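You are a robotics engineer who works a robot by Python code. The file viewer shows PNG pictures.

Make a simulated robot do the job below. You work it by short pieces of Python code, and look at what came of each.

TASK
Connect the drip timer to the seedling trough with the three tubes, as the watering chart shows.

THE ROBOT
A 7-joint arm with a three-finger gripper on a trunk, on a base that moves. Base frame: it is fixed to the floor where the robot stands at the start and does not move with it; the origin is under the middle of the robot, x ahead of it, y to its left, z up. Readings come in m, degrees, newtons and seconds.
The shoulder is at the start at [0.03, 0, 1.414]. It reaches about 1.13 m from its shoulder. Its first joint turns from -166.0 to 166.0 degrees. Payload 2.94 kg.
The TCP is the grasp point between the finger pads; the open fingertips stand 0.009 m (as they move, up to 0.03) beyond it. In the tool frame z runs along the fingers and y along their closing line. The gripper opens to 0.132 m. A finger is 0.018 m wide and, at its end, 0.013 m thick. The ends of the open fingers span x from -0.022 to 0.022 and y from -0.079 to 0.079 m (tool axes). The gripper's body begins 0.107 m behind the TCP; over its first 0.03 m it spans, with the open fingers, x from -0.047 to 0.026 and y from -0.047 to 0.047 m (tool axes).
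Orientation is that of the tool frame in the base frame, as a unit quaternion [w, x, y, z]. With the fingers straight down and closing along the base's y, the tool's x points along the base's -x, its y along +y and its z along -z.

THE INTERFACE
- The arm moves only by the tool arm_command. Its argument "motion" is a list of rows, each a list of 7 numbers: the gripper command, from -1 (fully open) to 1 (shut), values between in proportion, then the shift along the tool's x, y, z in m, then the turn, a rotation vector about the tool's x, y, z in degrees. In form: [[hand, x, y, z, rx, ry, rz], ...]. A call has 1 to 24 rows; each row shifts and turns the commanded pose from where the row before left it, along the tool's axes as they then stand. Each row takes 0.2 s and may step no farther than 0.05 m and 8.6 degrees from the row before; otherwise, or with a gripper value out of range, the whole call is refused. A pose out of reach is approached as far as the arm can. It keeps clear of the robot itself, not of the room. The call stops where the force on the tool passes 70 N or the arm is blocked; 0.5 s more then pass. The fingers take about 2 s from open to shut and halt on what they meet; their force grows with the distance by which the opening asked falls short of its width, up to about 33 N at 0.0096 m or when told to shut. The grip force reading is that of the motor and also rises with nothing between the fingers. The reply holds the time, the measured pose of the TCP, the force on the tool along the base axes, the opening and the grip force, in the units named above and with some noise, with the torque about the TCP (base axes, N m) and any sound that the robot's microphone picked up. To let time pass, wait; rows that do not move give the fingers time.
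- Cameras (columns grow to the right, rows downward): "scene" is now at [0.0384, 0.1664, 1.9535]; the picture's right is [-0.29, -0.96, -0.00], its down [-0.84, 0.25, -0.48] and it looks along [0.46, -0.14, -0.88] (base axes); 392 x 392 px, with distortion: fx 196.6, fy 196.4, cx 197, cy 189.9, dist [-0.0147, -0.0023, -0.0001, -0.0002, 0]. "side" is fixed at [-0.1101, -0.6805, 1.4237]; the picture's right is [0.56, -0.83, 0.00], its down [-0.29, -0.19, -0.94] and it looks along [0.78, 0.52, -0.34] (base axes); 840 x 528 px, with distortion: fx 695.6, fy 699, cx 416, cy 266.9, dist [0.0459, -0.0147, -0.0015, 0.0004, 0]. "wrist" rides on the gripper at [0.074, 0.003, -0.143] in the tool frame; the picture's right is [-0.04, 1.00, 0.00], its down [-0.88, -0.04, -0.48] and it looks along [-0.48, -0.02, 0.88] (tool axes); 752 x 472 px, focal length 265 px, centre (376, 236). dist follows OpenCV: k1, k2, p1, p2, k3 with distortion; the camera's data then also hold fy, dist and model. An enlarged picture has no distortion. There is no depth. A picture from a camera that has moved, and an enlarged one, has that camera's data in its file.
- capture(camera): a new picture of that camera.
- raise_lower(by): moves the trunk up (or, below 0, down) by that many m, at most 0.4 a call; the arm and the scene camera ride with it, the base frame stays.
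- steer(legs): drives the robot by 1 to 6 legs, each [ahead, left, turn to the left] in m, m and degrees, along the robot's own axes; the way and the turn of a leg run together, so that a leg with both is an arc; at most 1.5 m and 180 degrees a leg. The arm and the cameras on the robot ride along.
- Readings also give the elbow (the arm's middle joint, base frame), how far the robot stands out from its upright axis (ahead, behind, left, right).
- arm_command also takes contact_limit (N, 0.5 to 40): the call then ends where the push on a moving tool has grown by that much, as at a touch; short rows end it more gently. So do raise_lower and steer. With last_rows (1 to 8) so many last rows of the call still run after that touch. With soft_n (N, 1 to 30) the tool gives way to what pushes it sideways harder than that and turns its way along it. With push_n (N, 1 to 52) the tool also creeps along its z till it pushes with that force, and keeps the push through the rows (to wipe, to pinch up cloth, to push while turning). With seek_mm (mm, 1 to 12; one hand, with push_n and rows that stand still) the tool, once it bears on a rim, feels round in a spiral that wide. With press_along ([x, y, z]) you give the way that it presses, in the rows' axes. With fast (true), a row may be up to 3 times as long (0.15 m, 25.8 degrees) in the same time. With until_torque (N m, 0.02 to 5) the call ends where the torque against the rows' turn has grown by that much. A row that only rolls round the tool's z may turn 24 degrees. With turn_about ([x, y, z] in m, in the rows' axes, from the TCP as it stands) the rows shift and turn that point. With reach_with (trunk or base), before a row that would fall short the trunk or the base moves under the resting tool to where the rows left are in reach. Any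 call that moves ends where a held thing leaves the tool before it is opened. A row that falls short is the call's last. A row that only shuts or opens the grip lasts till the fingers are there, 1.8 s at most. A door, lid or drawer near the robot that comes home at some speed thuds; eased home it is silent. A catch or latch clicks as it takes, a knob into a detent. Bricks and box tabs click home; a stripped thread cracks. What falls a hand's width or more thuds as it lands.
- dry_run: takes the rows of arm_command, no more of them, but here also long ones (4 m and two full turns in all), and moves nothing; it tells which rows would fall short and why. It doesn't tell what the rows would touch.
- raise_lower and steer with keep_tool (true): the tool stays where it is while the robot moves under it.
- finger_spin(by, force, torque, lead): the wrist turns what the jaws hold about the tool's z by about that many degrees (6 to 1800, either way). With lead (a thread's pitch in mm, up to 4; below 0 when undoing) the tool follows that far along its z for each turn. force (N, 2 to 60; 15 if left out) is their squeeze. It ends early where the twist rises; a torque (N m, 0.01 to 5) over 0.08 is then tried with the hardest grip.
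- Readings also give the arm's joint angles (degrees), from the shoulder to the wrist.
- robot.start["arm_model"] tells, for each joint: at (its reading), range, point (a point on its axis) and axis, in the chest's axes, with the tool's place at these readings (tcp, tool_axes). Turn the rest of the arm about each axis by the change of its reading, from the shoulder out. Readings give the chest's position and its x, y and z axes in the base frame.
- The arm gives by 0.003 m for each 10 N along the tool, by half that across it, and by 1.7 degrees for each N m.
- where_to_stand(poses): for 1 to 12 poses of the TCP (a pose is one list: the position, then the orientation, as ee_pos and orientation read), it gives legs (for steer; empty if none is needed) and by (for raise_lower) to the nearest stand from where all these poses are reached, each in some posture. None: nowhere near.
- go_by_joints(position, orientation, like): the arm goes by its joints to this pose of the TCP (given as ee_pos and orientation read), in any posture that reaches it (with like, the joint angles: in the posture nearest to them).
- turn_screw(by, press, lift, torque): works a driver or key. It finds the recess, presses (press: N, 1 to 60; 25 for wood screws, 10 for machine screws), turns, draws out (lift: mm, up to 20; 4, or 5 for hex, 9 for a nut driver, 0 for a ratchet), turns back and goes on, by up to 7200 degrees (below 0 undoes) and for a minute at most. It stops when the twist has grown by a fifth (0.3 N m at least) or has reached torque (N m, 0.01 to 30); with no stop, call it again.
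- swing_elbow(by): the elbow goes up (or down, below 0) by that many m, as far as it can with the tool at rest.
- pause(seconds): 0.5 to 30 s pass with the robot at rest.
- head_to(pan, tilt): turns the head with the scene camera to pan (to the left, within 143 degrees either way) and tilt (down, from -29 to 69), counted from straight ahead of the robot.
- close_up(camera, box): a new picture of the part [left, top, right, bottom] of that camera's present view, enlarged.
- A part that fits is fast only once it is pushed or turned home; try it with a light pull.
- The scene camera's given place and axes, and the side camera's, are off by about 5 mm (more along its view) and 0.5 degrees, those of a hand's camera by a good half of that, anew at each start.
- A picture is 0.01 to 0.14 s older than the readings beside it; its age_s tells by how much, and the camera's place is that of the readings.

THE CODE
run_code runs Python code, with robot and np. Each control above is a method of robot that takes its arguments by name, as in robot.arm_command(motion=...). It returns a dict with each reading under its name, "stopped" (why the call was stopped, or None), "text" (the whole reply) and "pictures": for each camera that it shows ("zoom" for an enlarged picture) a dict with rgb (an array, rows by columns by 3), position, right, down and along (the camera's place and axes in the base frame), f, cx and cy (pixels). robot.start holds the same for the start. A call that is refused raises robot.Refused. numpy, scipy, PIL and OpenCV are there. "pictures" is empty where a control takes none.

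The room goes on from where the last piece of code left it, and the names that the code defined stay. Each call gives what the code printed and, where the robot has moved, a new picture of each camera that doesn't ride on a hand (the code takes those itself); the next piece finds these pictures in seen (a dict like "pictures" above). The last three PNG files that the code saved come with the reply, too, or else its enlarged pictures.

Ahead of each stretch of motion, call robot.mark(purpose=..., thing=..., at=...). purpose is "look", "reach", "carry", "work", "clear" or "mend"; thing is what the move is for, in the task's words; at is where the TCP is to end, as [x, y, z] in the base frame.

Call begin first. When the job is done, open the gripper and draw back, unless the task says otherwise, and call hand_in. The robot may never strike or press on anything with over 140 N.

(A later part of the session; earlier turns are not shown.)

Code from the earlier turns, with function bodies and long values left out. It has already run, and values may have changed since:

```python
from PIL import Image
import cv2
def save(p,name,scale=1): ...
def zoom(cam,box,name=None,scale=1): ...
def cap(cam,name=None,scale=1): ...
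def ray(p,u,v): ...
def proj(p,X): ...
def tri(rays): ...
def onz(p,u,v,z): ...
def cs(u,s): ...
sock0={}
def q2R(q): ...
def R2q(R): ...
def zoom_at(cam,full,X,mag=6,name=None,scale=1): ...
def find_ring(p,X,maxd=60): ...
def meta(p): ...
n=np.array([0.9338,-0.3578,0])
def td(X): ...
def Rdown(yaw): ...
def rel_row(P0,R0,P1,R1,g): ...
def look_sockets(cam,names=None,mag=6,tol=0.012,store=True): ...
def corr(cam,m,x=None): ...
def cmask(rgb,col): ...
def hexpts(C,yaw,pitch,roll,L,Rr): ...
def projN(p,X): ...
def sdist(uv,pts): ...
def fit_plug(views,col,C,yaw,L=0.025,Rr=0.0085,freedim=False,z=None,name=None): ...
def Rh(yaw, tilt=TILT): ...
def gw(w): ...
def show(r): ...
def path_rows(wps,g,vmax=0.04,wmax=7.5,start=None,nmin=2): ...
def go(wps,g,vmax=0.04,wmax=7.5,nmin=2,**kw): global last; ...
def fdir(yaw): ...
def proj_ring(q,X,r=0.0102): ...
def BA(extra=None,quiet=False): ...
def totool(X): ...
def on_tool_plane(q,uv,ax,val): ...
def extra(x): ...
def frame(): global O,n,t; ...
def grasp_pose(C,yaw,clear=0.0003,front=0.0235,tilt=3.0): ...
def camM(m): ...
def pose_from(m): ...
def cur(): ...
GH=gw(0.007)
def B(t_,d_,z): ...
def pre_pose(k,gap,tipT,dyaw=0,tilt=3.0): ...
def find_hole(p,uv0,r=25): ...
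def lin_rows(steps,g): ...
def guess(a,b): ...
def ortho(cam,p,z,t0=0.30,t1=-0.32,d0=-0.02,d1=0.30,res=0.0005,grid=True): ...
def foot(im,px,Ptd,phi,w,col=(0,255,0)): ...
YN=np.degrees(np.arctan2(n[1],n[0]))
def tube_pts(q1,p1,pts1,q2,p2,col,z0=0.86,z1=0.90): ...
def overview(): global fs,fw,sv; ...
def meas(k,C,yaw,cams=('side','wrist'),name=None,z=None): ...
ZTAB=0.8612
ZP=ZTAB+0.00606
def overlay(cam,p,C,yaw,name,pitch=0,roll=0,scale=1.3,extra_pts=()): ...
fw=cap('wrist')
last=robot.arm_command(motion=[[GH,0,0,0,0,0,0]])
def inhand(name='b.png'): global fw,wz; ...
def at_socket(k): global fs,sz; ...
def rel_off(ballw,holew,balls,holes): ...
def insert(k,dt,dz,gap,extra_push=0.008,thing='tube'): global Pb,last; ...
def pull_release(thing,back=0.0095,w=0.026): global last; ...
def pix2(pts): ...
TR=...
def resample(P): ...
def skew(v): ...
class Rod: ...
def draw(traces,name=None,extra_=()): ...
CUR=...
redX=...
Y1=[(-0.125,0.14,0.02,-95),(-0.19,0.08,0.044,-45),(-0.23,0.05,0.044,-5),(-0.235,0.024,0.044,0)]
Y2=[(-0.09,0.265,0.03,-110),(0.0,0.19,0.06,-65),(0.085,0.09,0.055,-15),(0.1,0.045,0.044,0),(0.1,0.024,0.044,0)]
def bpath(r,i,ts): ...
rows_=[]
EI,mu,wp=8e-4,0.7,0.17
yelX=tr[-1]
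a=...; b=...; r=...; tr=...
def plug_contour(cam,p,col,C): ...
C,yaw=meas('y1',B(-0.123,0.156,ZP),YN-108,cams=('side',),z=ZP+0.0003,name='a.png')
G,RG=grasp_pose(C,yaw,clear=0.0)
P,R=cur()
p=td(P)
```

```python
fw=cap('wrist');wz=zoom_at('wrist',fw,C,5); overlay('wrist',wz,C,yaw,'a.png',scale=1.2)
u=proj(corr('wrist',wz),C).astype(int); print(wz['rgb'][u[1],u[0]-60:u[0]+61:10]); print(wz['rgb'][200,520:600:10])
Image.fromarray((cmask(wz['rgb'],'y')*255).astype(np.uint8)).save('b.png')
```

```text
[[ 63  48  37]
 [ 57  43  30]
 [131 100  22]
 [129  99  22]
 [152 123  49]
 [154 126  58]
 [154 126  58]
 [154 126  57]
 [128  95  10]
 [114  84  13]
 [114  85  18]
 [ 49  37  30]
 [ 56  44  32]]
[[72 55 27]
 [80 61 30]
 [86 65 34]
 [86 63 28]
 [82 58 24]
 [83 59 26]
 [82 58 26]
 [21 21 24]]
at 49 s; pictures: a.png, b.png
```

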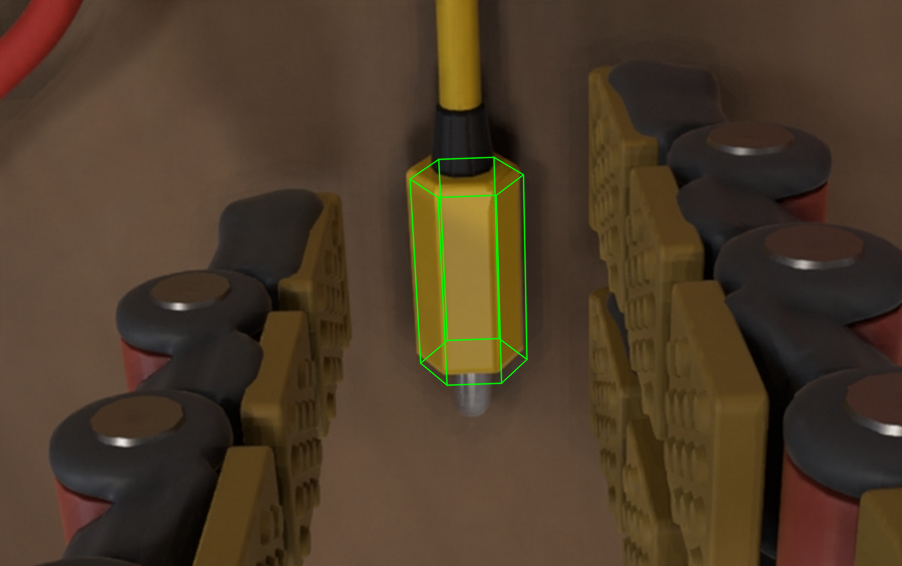

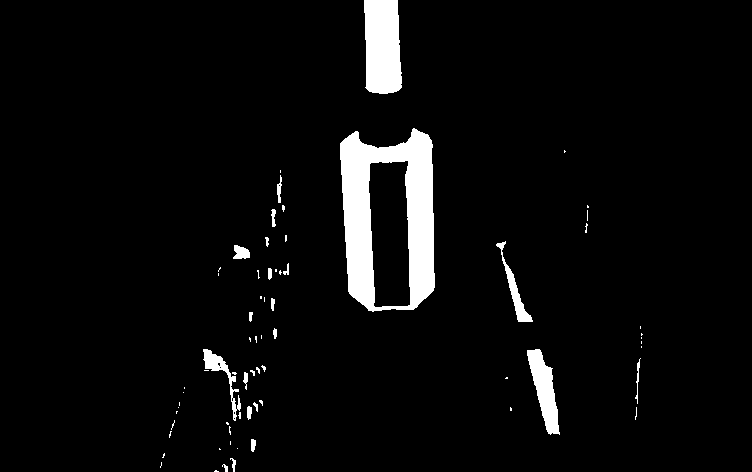

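```python
from scipy.ndimage import binary_fill_holes
_cm=cmask
def cmask(rgb,col):
    m=_cm(rgb,col)
    if col=='y':
        im=cv2.GaussianBlur(rgb.astype(np.float32),(0,0),0.8)+1; r,g,b=im[...,0],im[...,1],im[...,2]
        m=m|((g>105)&(g>1.6*b)&(g>0.7*r))
    return m
C,yaw=meas('y1',C,yaw,cams=('wrist','side'),name='a.png')
assert np.linalg.norm(C-B(-0.128,0.155,ZP))<0.005
def descend_close(C,yaw,w=0.028,clear=-0.0003):
    global last
    C=np.array([C[0],C[1],ZP]); G,RG=grasp_pose(C,yaw,clear=clear)
    go([(G+[0,0,0.008],RG),(G,RG)],gw(w),vmax=0.012,nmin=3)
    P,R=cur(); print('plug centre in tool',totool(C))
    last=robot.arm_command(motion=[[GH,0,0,0,0,0,0]]);show(last)
    P,R=inhand('b.png'); print(td(P)); qw=corr('wrist',wz); print('ref tip px',(proj(qw,P+R@[-0.0335,-0.0005,0.026])+0.5)*1.2)
descend_close(C,yaw)
P,R=cur(); fs=cap('side'); sz=zoom_at('side',fs,P+R@[-0.02,0,0.024],9,'c.png',1.2)
```

```text
y1 [ 0.5915 -0.2764  0.8677] [-0.1277  0.1551  0.8677] yaw -130.9 rel -109.8 res 0.23
rows 3 err mm [0.9 1.9 0.4] deg [-0.1  -0.02  0.16]
{'clock': 50.0, 'ee_pos': [0.6006, -0.2659, 0.8912], 'orientation': [0.012, 0.908, 0.418, -0.025], 'wrist_force': [0.0, 0.8, 0.1], 'wrist_torque': [-0.02, -0.05, -0.02], 'opening': 0.0277, 'grip_force': 0.0, 'joint angles': [24.0, 33.7, 33.7, 75.9, -4.7, 37.3, 110.6], 'stopped': None}
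joints allow a turn about the tool's z of: [60.0, -280.0]
plug centre in tool [-0.0125  0.0005  0.0249]
{'clock': 51.4, 'ee_pos': [0.601, -0.2661, 0.8911], 'orientation': [0.011, 0.908, 0.418, -0.025], 'wrist_force': [0.3, 0.2, 0.5], 'wrist_torque': [0.0, 0.07, 0.03], 'opening': 0.0137, 'grip_force': 19.7, 'joint angles': [24.0, 33.8, 33.6, 75.8, -4.6, 37.6, 110.4], 'stopped': None}
mean force: [-0.17, -0.12, 0.14]
joints allow a turn about the tool's z of: [60.0, -280.0]
[-0.116   0.1512  0.8902]
ref tip px [476.3141 423.9509]
at 51 s; pictures: scene, side, a.png, b.png, c.png
```

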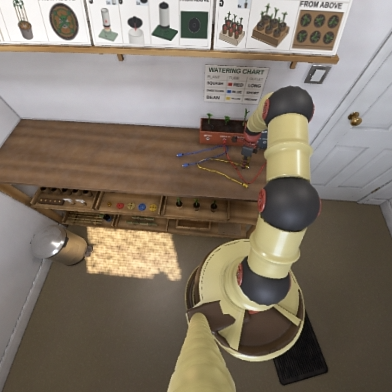

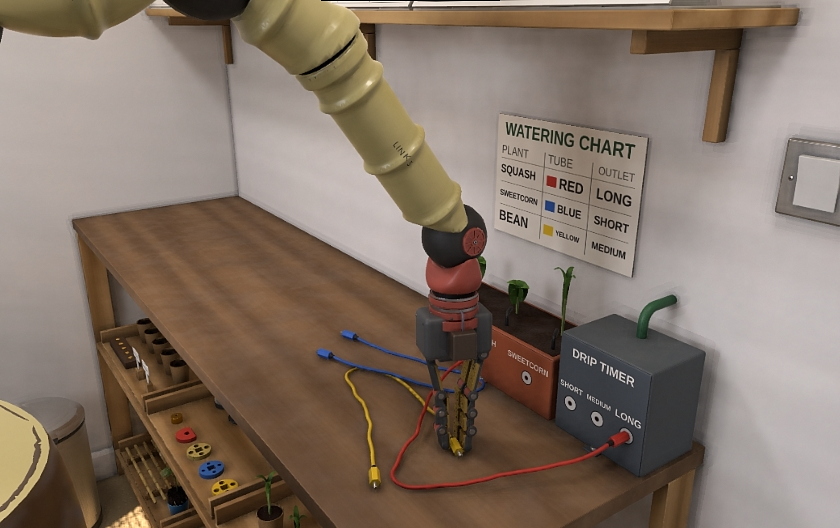

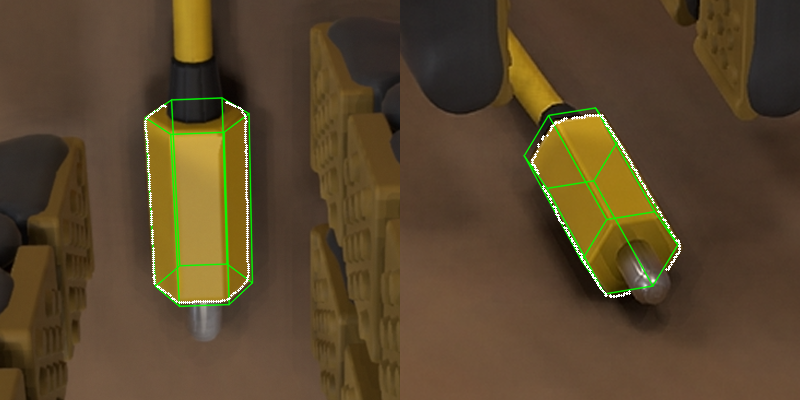

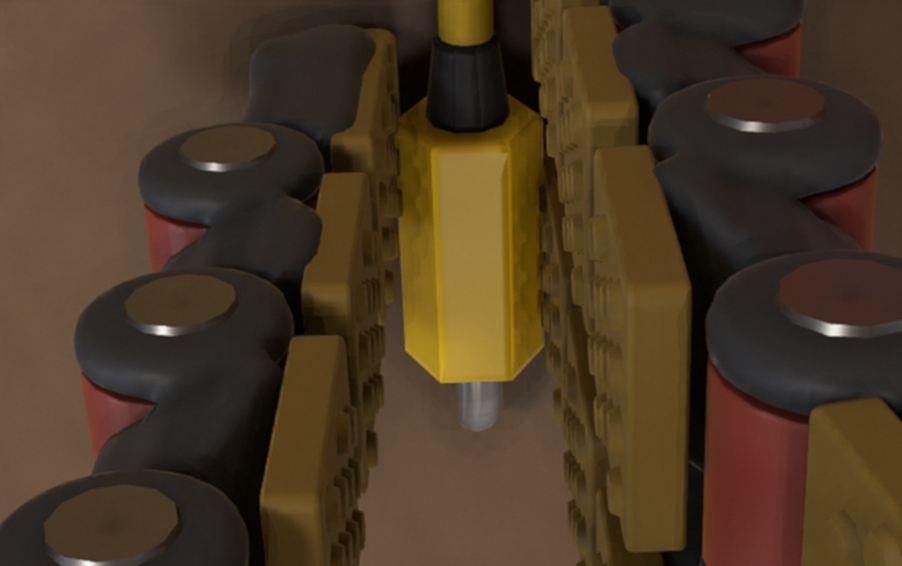

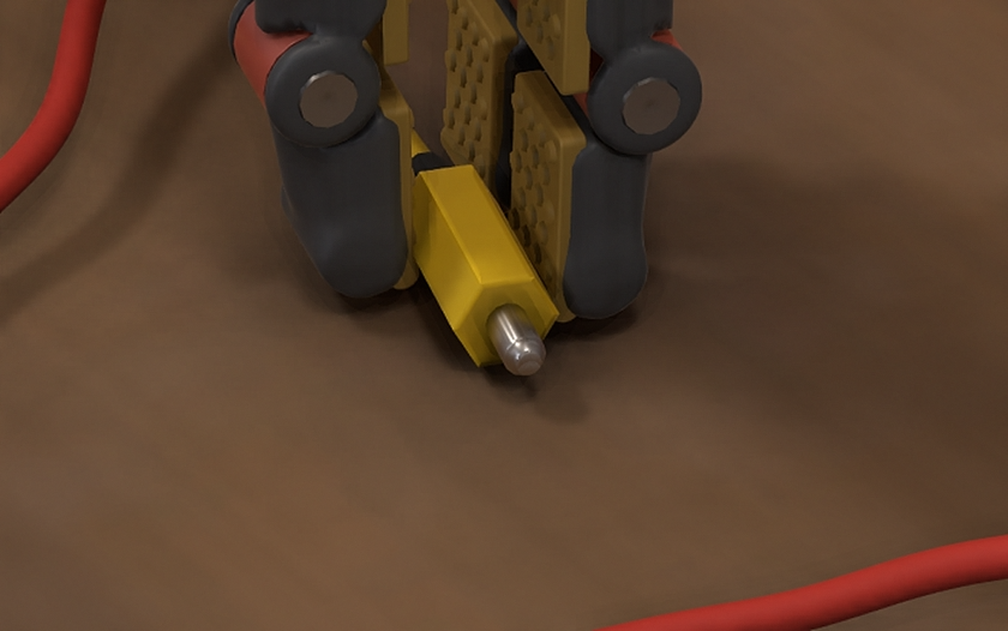

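```python
def tip_from(ballw,balls):
    X,e=tri([ray(corr('wrist',wz),*cs(ballw,1.2)),ray(corr('side',sz),*cs(balls,1.2))]); T=totool(X)+np.array([-0.0025,0,0.00013]); print('tip in tool',T,np.round(e,4),'z',X[2]); return T
tipT=tip_from((479,407),(524,354)); print('by bench height',totool(onz(corr('wrist',wz),*cs((479,407),1.2),ZP+0.0003))+[-0.0025,0,0.00013])
tipT[1]=on_tool_plane(corr('wrist',wz),cs((479,407),1.2),2,tipT[2])[1]
Pp,Rp=pre_pose('medium',0.009,tipT); p=td(cur()[0]); print(p,td(Pp))
robot.mark(purpose='carry',thing='yellow tube',at=(Pp+n*0.019).tolist())
go([(B(-0.126,0.142,0.912),Rh(YN-97,3)),(B(-0.185,0.085,0.932),Rh(YN-48,3)),(B(-0.226,0.054,Pp[2]),Rh(YN-9,3)),(Pp,Rp)],GH,vmax=0.025,wmax=7.5)
at_socket('medium')
sv=zoom('side',[300,320,630,527],'a.png',1.4)
```

```text
tip in tool [-0.0333  0.0002  0.0248] [0.0003 0.0003] z 0.8672929279679448
by bench height [-0.033  -0.0001  0.0245]
[-0.116   0.1512  0.8902] [-0.2345  0.0435  0.9333]
rows 16 err mm [-0.7 -1.9  1.5] deg [-0.23 -0.37 -0.3 ]
{'clock': 55.1, 'ee_pos': [0.6566, -0.418, 0.9351], 'orientation': [0.028, 0.185, 0.982, -0.006], 'wrist_force': [0.3, 0.7, -0.4], 'wrist_torque': [-0.01, -0.01, 0.0], 'opening': 0.0137, 'grip_force': 19.6, 'joint angles': [34.1, 45.4, 23.3, 60.1, 1.0, 47.5, -13.4], 'stopped': None}
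joints allow a turn about the tool's z of: [180.0, -160.0]
wrist squash None
wrist corn (array([ 5.5, -1.9]), np.float64(0.0243), np.float64(0.003))
wrist short None
wrist medium None
wrist long None
pred hole px [504.9303 485.5471] pred tip px [480.3691 428.4685] side hole [563.9505 269.9371] side tip [530.7317 288.5349]
tip - socket (t,d,z) mm [-2.3  8.8  1.8]
at 55 s; pictures: scene, side, b.png, c.png, a.png
```

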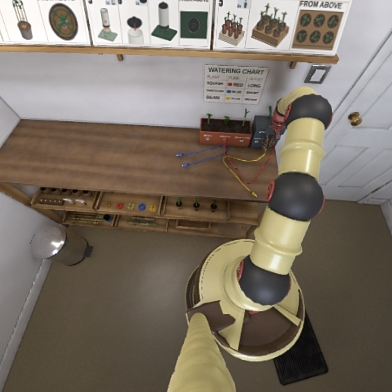

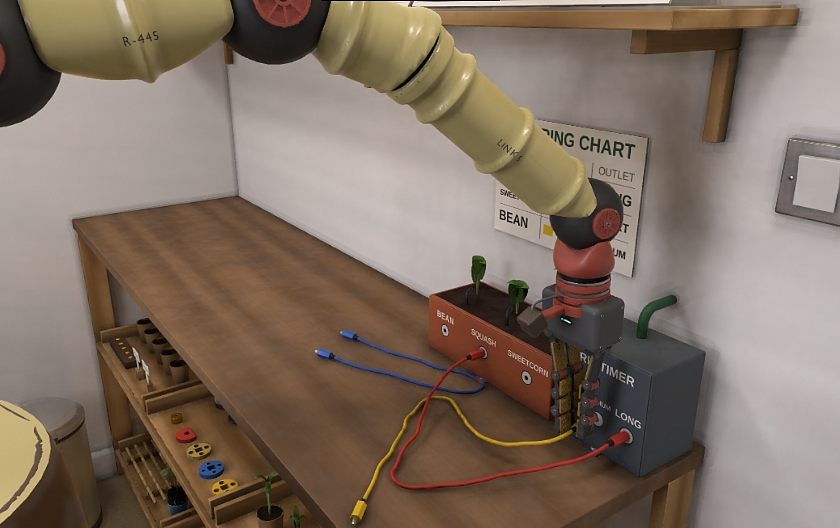

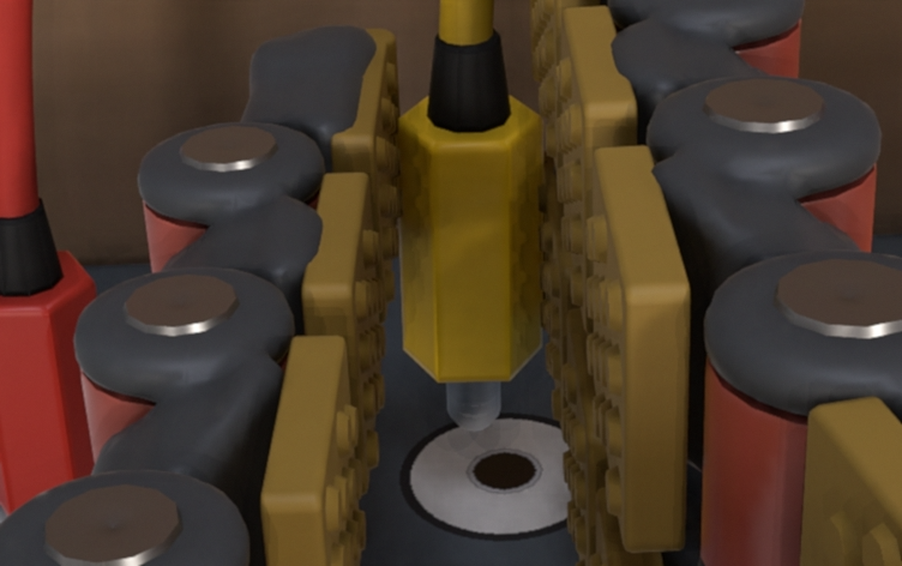

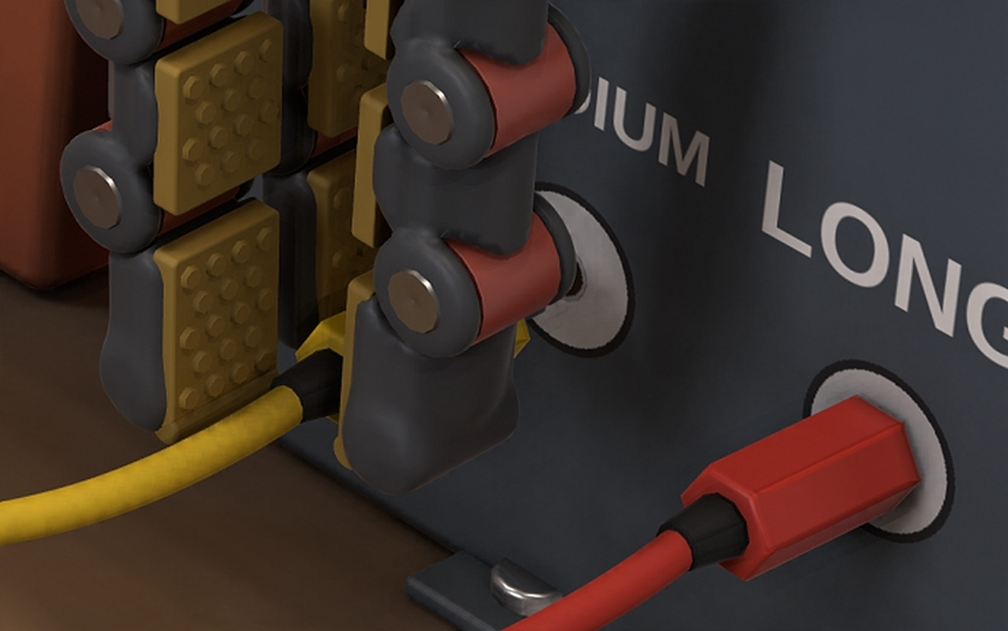

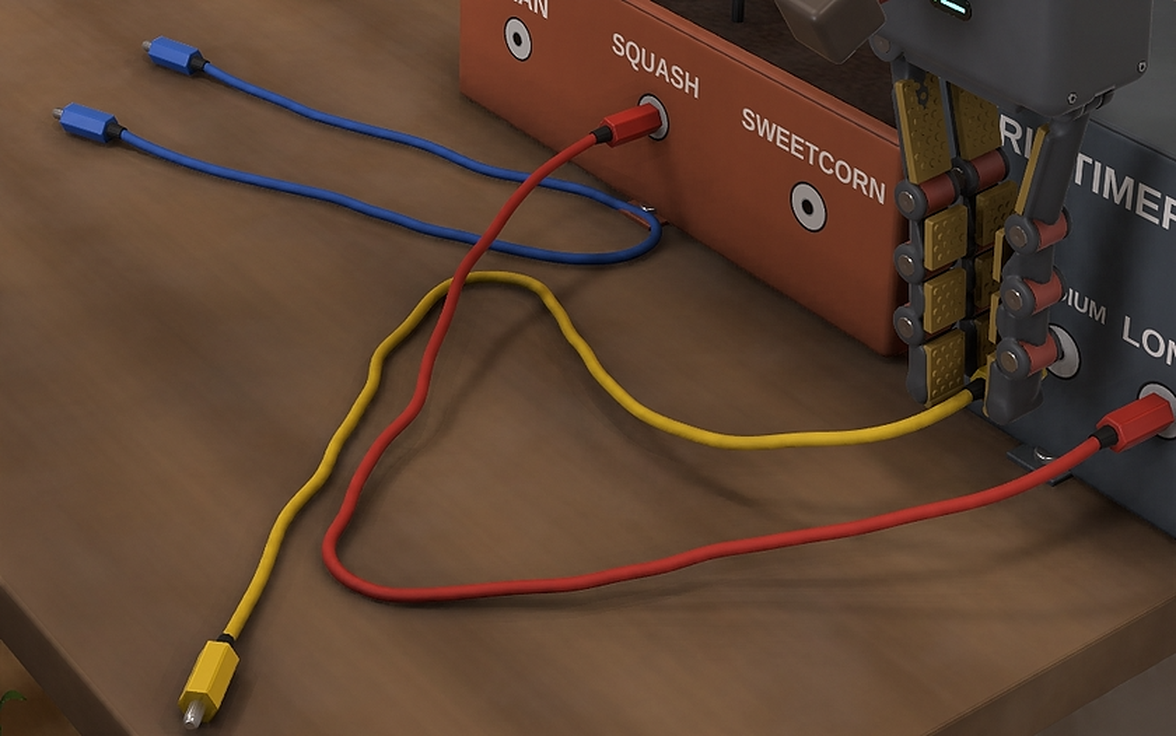

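```python
qw=corr('wrist',wz); qs=corr('side',sz)
CAPS={'th3':on_tool_plane(qw,cs((228,147),1.2),0,0.0113),'f3':on_tool_plane(qw,cs((765,103),1.2),0,0.0245)}
print(CAPS, on_tool_plane(qw,cs((180,301),1.2),0,0.0113))
for nm,a,b in (('th3',(228,147),(412,301)),('th2',(180,301),(425,113)),('f2?',(765,103),(95,196))):
    X,e=tri([ray(qw,*cs(a,1.2)),ray(qs,*cs(b,1.2))]); print(nm,totool(X),np.round(e,4))
hw=find_hole(wz,cs((504,470),1.2))[0]
Xh,e=tri([ray(qw,*hw),ray(qs,*proj(qs,sock0['medium']))]); print('hole tri',td(Xh),td(sock0['medium']),e, totool(Xh))
```

```text
{'th3': array([ 0.0113, -0.0187, -0.003 ]), 'f3': array([ 0.0245,  0.0191, -0.0295])} [ 0.0113 -0.0194 -0.0283]
th3 [ 0.0104 -0.0191 -0.0022] [0.0006 0.0006]
th2 [ 0.0105 -0.0197 -0.028 ] [0.0007 0.0007]
f2? [0.0118 0.026  0.0054] [0.0024 0.0024]
hole tri [-0.2348  0.0011  0.9104] [-0.2346 -0.      0.9103] [0.0007055543221600576, 0.0007055543221599526] [-0.0408  0.002   0.0269]
at 55 s; pictures: none, as the robot has not moved
```

```python
insert('medium',0.003,-0.0013,0.007,extra_push=0.0085,thing='yellow tube')
```

```text
{'clock': 56.9, 'ee_pos': [0.6743, -0.4224, 0.9327], 'orientation': [0.019, 0.186, 0.982, -0.003], 'wrist_force': [-16.2, 6.0, 3.3], 'wrist_torque': [0.14, 0.35, 0.01], 'opening': 0.0137, 'grip_force': 19.7, 'joint angles': [33.4, 50.3, 20.5, 55.0, 0.6, 51.8, -12.4], 'stopped': None}
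joints allow a turn about the tool's z of: [180.0, -160.0]
heard: snap
moved t,d,z mm [  2.5 -18.3  -1.1] force n -17.3
at 57 s; pictures: scene, side, b.png
```

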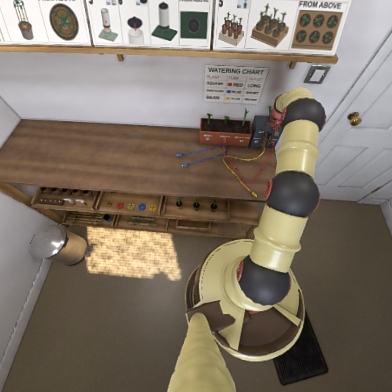

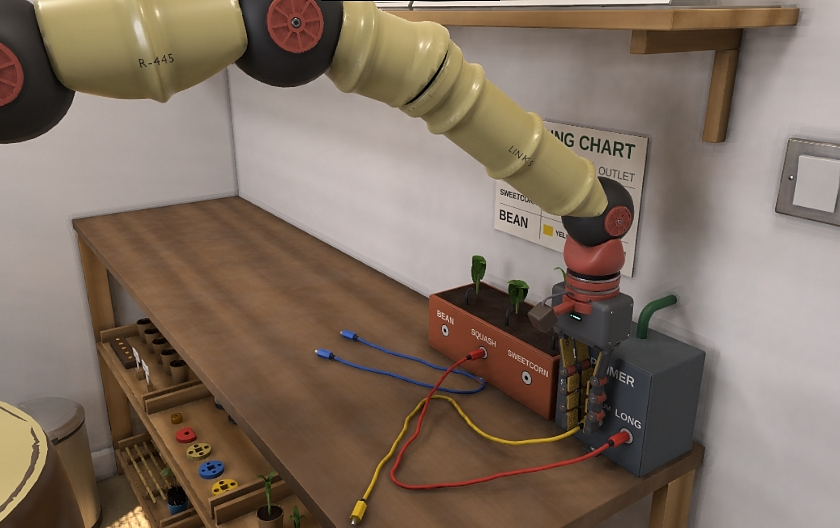

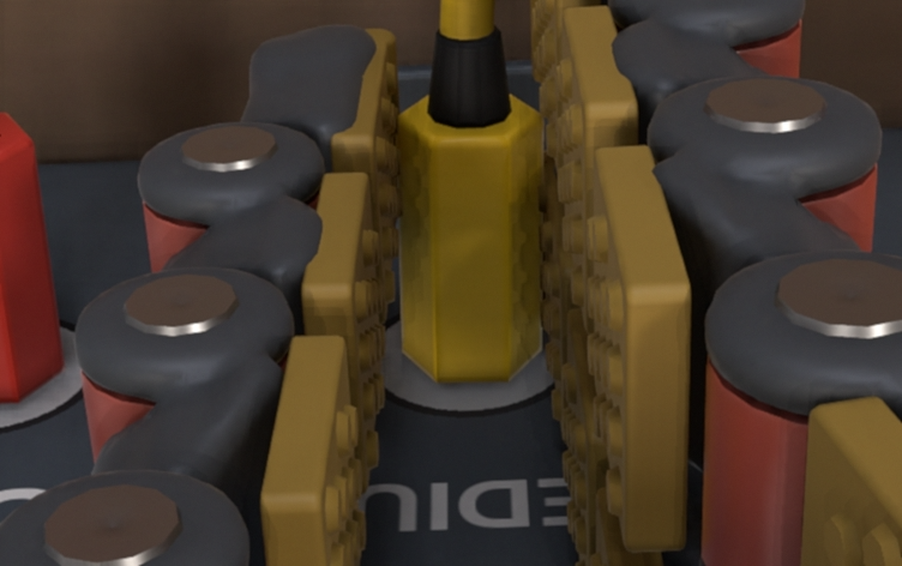

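```python
pull_release('yellow tube',back=0.0115)
fs=cap('side'); sv=zoom('side',[300,320,630,527],'a.png',1.4)
qs=corr('side',sv); a=onz(qs,*cs((193,718),1.4),ZP);b=onz(qs,*cs((228,638),1.4),ZP); print(td(a),td(b))
u=(a-b)/np.linalg.norm(a-b); yaw=np.degrees(np.arctan2(u[1],u[0])); C=a-u*0.021
C,yaw=meas('y2',C,yaw,cams=('side','scene'),name='c.png')
print('edge',td(onz(qs,*cs((100,705),1.4),ZTAB)))
```

```text
pull: moved mm [-0.3  0.6 -1.2] force n 5.8 [4.3, -5.1, -2.8] head pan, tilt: [-16.7, 61.1]
{'clock': 58.9, 'ee_pos': [0.6719, -0.4199, 0.9332], 'orientation': [0.031, 0.188, 0.982, -0.008], 'wrist_force': [0.8, -0.5, -0.2], 'wrist_torque': [0.03, 0.0, 0.01], 'opening': 0.0255, 'grip_force': 0.1, 'joint angles': [33.5, 47.7, 22.1, 57.6, 0.8, 48.7, -12.5], 'stopped': None}
mean force: [1.77, -1.25, -1.84]
joints allow a turn about the tool's z of: [180.0, -160.0]
[-0.1766  0.3431  0.8673] [-0.149   0.3132  0.8673]
y2 [ 0.4148 -0.2481  0.8675] [-0.1648  0.3303  0.8675] yaw -157.9 rel -136.8 res 0.09
edge [-0.1471  0.3616  0.8612]
at 59 s; pictures: scene, side, b.png, a.png, c.png
```

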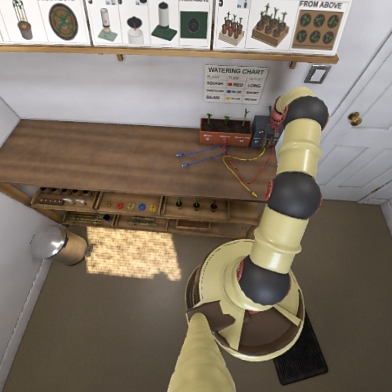

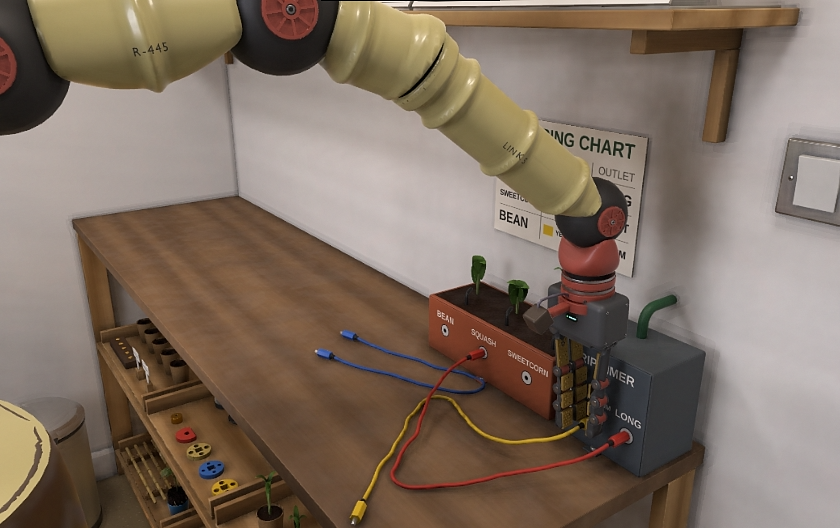

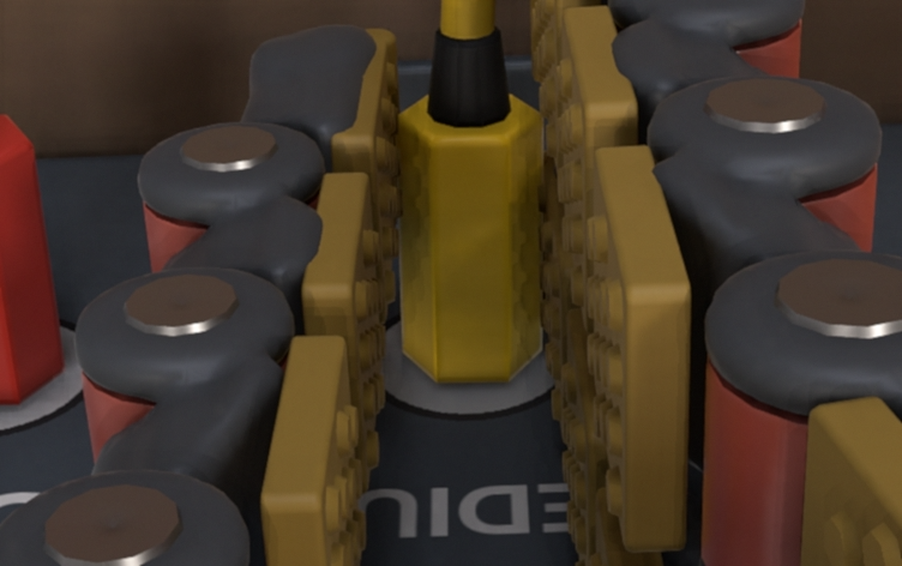

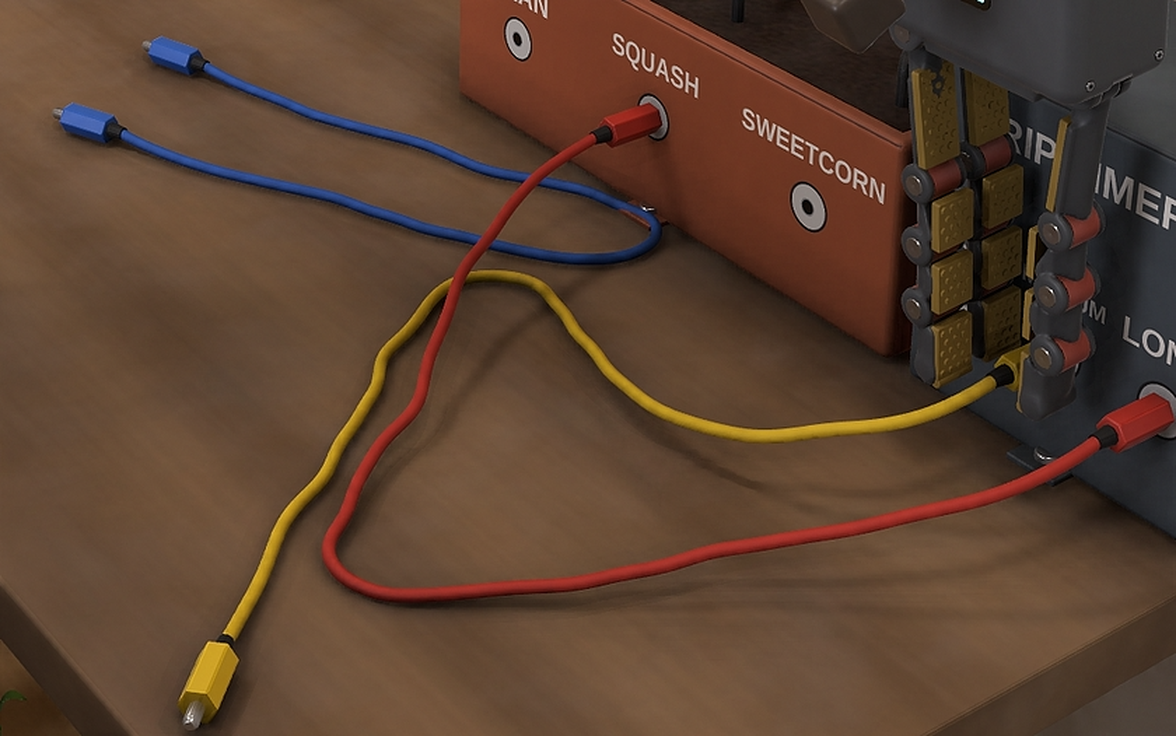

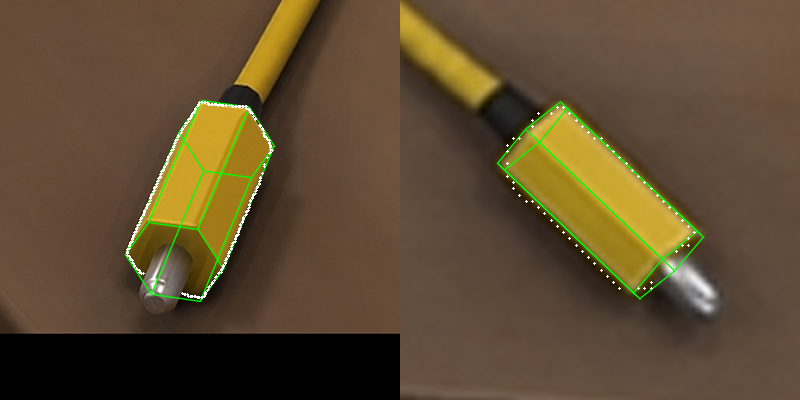

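```python
C[2]=ZP; G,RG=grasp_pose(C,yaw,clear=0.0); print(td(G))
P,R=cur();p=td(P)
wps=[(B(p[0],p[1]+0.006,p[2]+0.025),Rh(YN,3)),(B(-0.222,0.085,0.966),Rh(YN-25,3)),(B(-0.168,0.28,0.945),Rh(yaw+16,3)),(G+[0,0,0.024],RG)]
rows=path_rows(wps,gw(0.028),vmax=0.035,wmax=8); print(len(rows), robot.dry_run(motion=rows[:24])['text'])
robot.mark(purpose='reach',thing='yellow tube',at=G.tolist())
go(wps,gw(0.028),vmax=0.035,wmax=8)
C,yaw=meas('y2',C,yaw,cams=('wrist','side'),name='b.png'); print(td(grasp_pose(C,yaw)[0]),td(cur()[0]))
fw=cap('wrist');save(fw,'c.png',1.3)
```

```text
[-0.1567  0.3217  0.8913]
24 every row is in reach
rows 24 err mm [-2.3 -0.7 -0.6] deg [0.37 0.22 0.43]
{'clock': 64.1, 'ee_pos': [0.4234, -0.2446, 0.9144], 'orientation': [0.002, 0.98, 0.195, -0.027], 'wrist_force': [-0.4, 0.3, 0.0], 'wrist_torque': [0.0, 0.01, -0.01], 'opening': 0.0275, 'grip_force': 0.0, 'joint angles': [30.8, 13.0, 43.2, 99.3, -4.9, 26.6, 131.2], 'stopped': None}
joints allow a turn about the tool's z of: [40.0, -300.0]
y2 [ 0.4149 -0.2478  0.8668] [-0.1645  0.3303  0.8668] yaw -159.1 rel -138.0 res 0.09
[-0.1566  0.3215  0.8916] [-0.1582  0.3236  0.9147]
at 64 s; pictures: scene, side, b.png, c.png
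```

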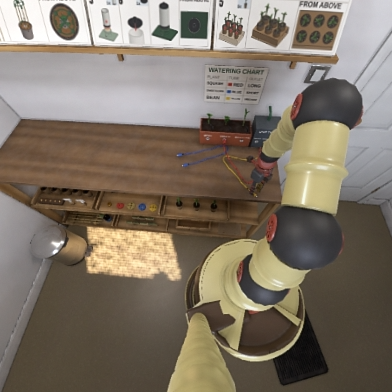

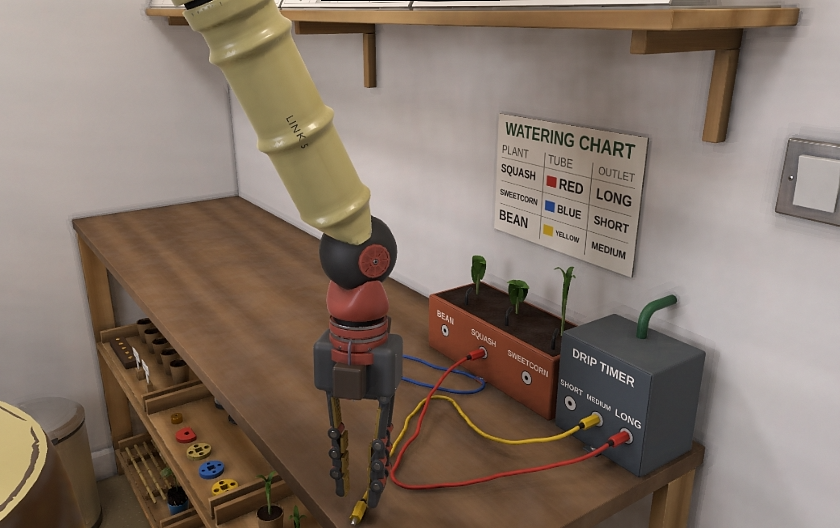

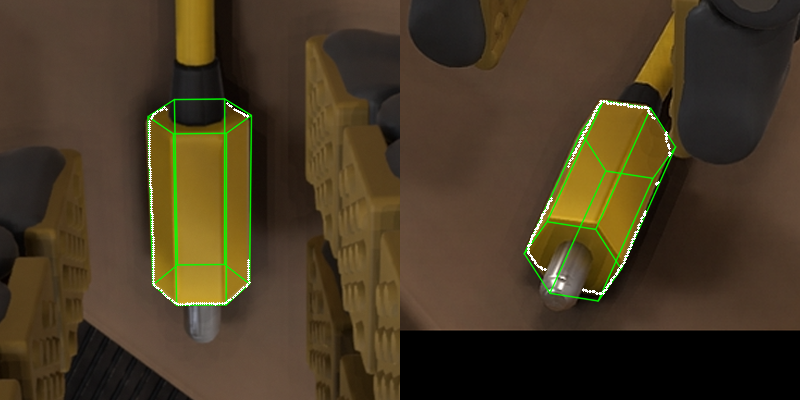

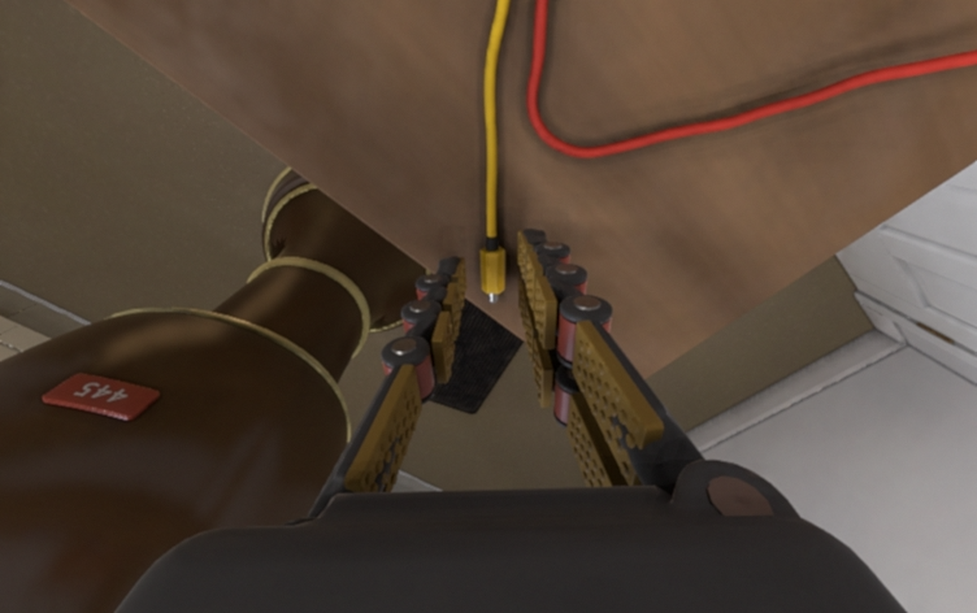

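```python
yaw=-158.5
descend_close(C,yaw)
P,R=cur(); fs=cap('side'); sz=zoom_at('side',fs,P+R@[-0.02,0,0.024],9,'c.png',1.2)
ims=[]
for path in ([(-0.14,0.305,0.025,-128),(-0.03,0.235,0.06,-80),(0.075,0.11,0.06,-20),(0.1,0.05,0.044,0),(0.1,0.024,0.044,0)],
             [(-0.135,0.31,0.025,-125),(0.0,0.26,0.07,-60),(0.10,0.14,0.07,-8),(0.1,0.05,0.044,0),(0.1,0.024,0.044,0)]):
    r=Rod(pix2(TR['y']),pix2(CUR['y']),EI=9e-4,mu=0.5,wp=0.12); r.carry(0,Y1); print(r.endpose(1)[:2]); tr=[]; r.carry(1,path,tr); ims.append(draw([(tr,(200,160,0))],extra_=[redX])); print(tr[-1][:,2].round(3))
Image.fromarray(np.hstack(ims)).save('a.png')
```

```text
rows 3 err mm [ 0.5 -0.2 -0.2] deg [-0.09  0.03 -0.02]
{'clock': 65.2, 'ee_pos': [0.4243, -0.2426, 0.8903], 'orientation': [0.005, 0.982, 0.186, -0.027], 'wrist_force': [0.5, -0.1, 0.5], 'wrist_torque': [-0.01, 0.01, -0.01], 'opening': 0.0275, 'grip_force': 0.0, 'joint angles': [30.4, 15.3, 44.5, 97.8, -6.0, 24.2, 133.7], 'stopped': None}
joints allow a turn about the tool's z of: [30.0, -300.0]
plug centre in tool [-0.0109 -0.0004  0.0242]
{'clock': 66.1, 'ee_pos': [0.4271, -0.2438, 0.8909], 'orientation': [0.006, 0.982, 0.186, -0.028], 'wrist_force': [0.0, -0.2, 0.7], 'wrist_torque': [-0.01, 0.01, 0.01], 'opening': 0.0142, 'grip_force': 17.8, 'joint angles': [30.3, 15.4, 44.4, 97.7, -5.9, 24.4, 133.6], 'stopped': None}
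mean force: [-0.28, -0.04, -0.06]
joints allow a turn about the tool's z of: [30.0, -300.0]
[-0.1558  0.3207  0.8916]
ref tip px [476.3141 423.9509]
(array([ 0.1466, -0.3214, -0.0009]), np.float64(-130.39996111553577))
[ 0.044  0.043  0.04   0.036  0.032  0.027  0.023  0.023  0.024  0.025
  0.029  0.034  0.036  0.036  0.032  0.016 -0.001 -0.004 -0.003 -0.002
  0.001  0.004  0.011  0.017  0.027  0.037  0.042  0.044  0.044  0.044
  0.044]
(array([ 0.1466, -0.3214, -0.0009]), np.float64(-130.39996111553577))
[ 0.044  0.043  0.04   0.037  0.033  0.029  0.025  0.025  0.026  0.027
  0.031  0.035  0.036  0.035  0.029  0.012 -0.004 -0.004 -0.001  0.005
  0.012  0.019  0.028  0.033  0.038  0.044  0.046  0.045  0.044  0.044
  0.044]
at 66 s; pictures: scene, side, b.png, c.png, a.png
```

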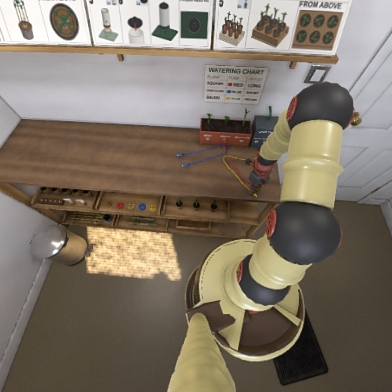

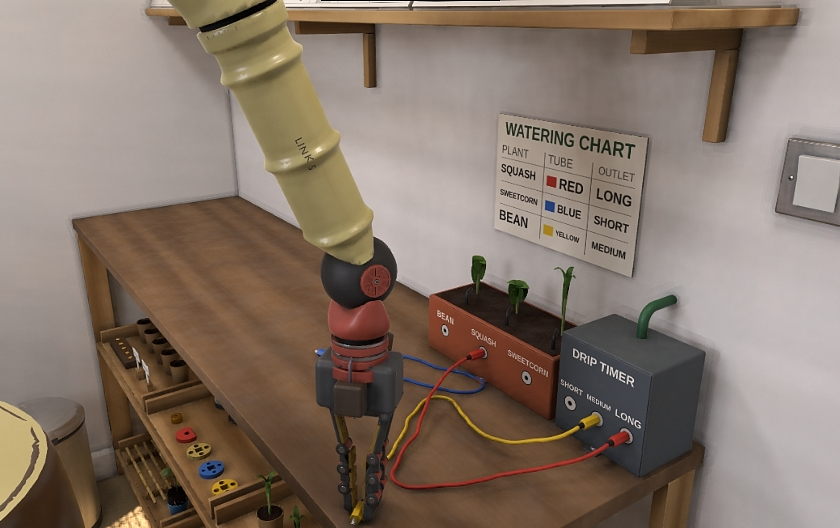

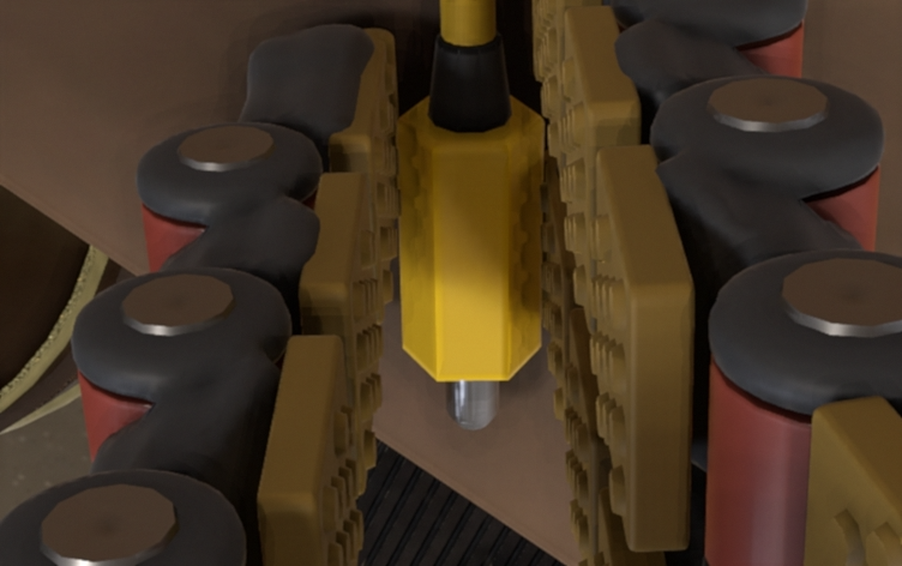

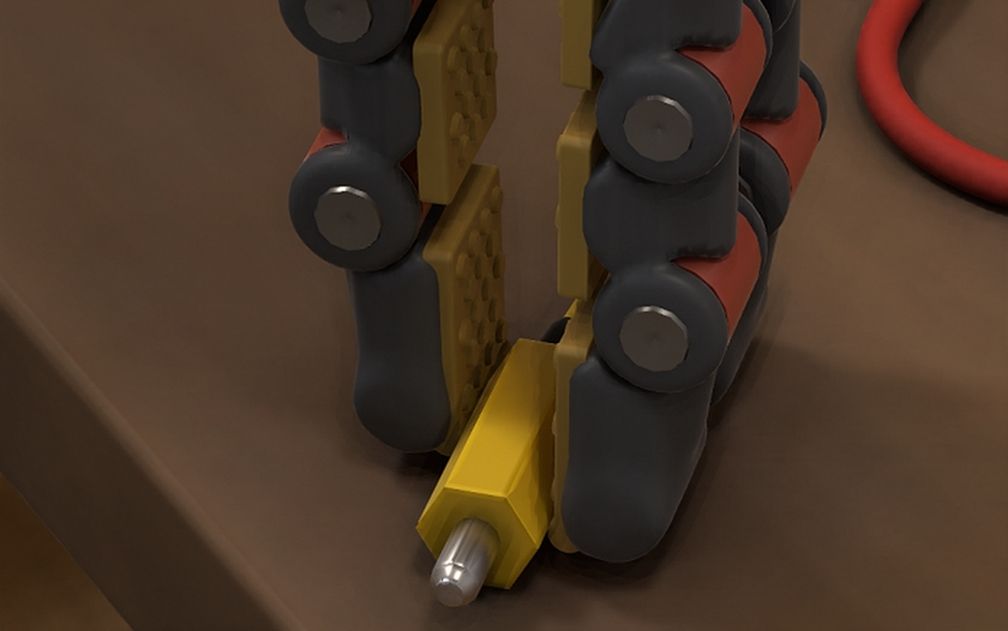

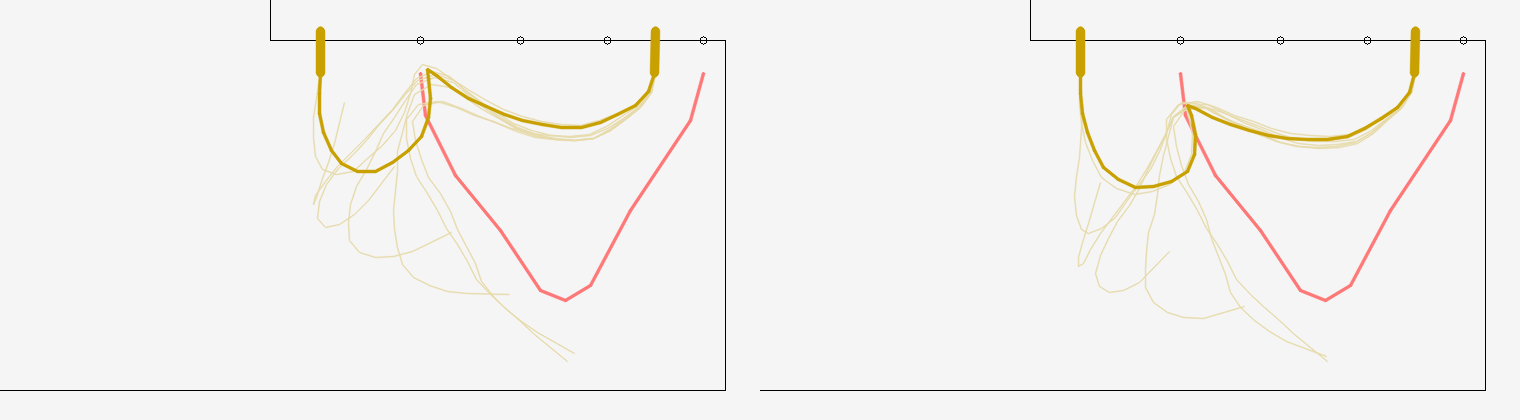

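```python
tipT=tip_from((473,405),(454,583)); print('by bench height',totool(onz(corr('wrist',wz),*cs((473,405),1.2),ZP+0.0002))+[-0.0025,0,0.00013])
tipT[1]=on_tool_plane(corr('wrist',wz),cs((473,405),1.2),2,tipT[2])[1]
assert abs(tipT[2]-0.025)<0.002
Pp,Rp=pre_pose('bean',0.011,tipT); p=td(cur()[0]); print(p,td(Pp))
robot.mark(purpose='carry',thing='yellow tube',at=(Pp+n*0.021).tolist())
go([(B(-0.135,0.31,0.916),Rh(YN-125,3)),(B(0.0,0.26,0.958),Rh(YN-62,3)),(B(0.095,0.14,0.955),Rh(YN-10,3)),(Pp,Rp)],GH,vmax=0.036,wmax=8)
at_socket('bean')
sv=zoom('side',[300,300,630,507],'a.png',1.4)
```

```text
tip in tool [-0.0338 -0.0006  0.0263] [0.0001 0.0001] z 0.8671495157561027
by bench height [-0.0336 -0.0007  0.026 ]
[-0.1558  0.3207  0.8916] [0.1005 0.0461 0.9349]
rows 22 err mm [ 0.  -2.1 -1.1] deg [-0.13  0.03  0.12]
{'clock': 71.2, 'ee_pos': [0.7747, -0.1026, 0.9329], 'orientation': [0.024, 0.181, 0.983, -0.007], 'wrist_force': [-0.5, 0.4, 1.0], 'wrist_torque': [0.0, 0.03, 0.01], 'opening': 0.0142, 'grip_force': 18.4, 'joint angles': [7.7, 45.7, 23.0, 60.2, -1.0, 48.0, 14.0], 'stopped': None}
joints allow a turn about the tool's z of: [150.0, -180.0]
wrist bean (array([ 1.5, -0.3]), np.float64(0.019), np.float64(0.027))
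wrist squash None
wrist corn (array([-0.8, -0.7]), np.float64(0.0267), np.float64(0.003))
wrist short (array([-2.7, -1.1]), np.float64(0.0317), np.float64(0.009))
pred hole px [495.8543 509.5437] pred tip px [474.3502 425.1828] side hole [552.417  282.1726] side tip [508.2945 308.4709]
tip - socket (t,d,z) mm [-1.9 10.2 -1.1]
at 71 s; pictures: scene, side, b.png, c.png, a.png
```

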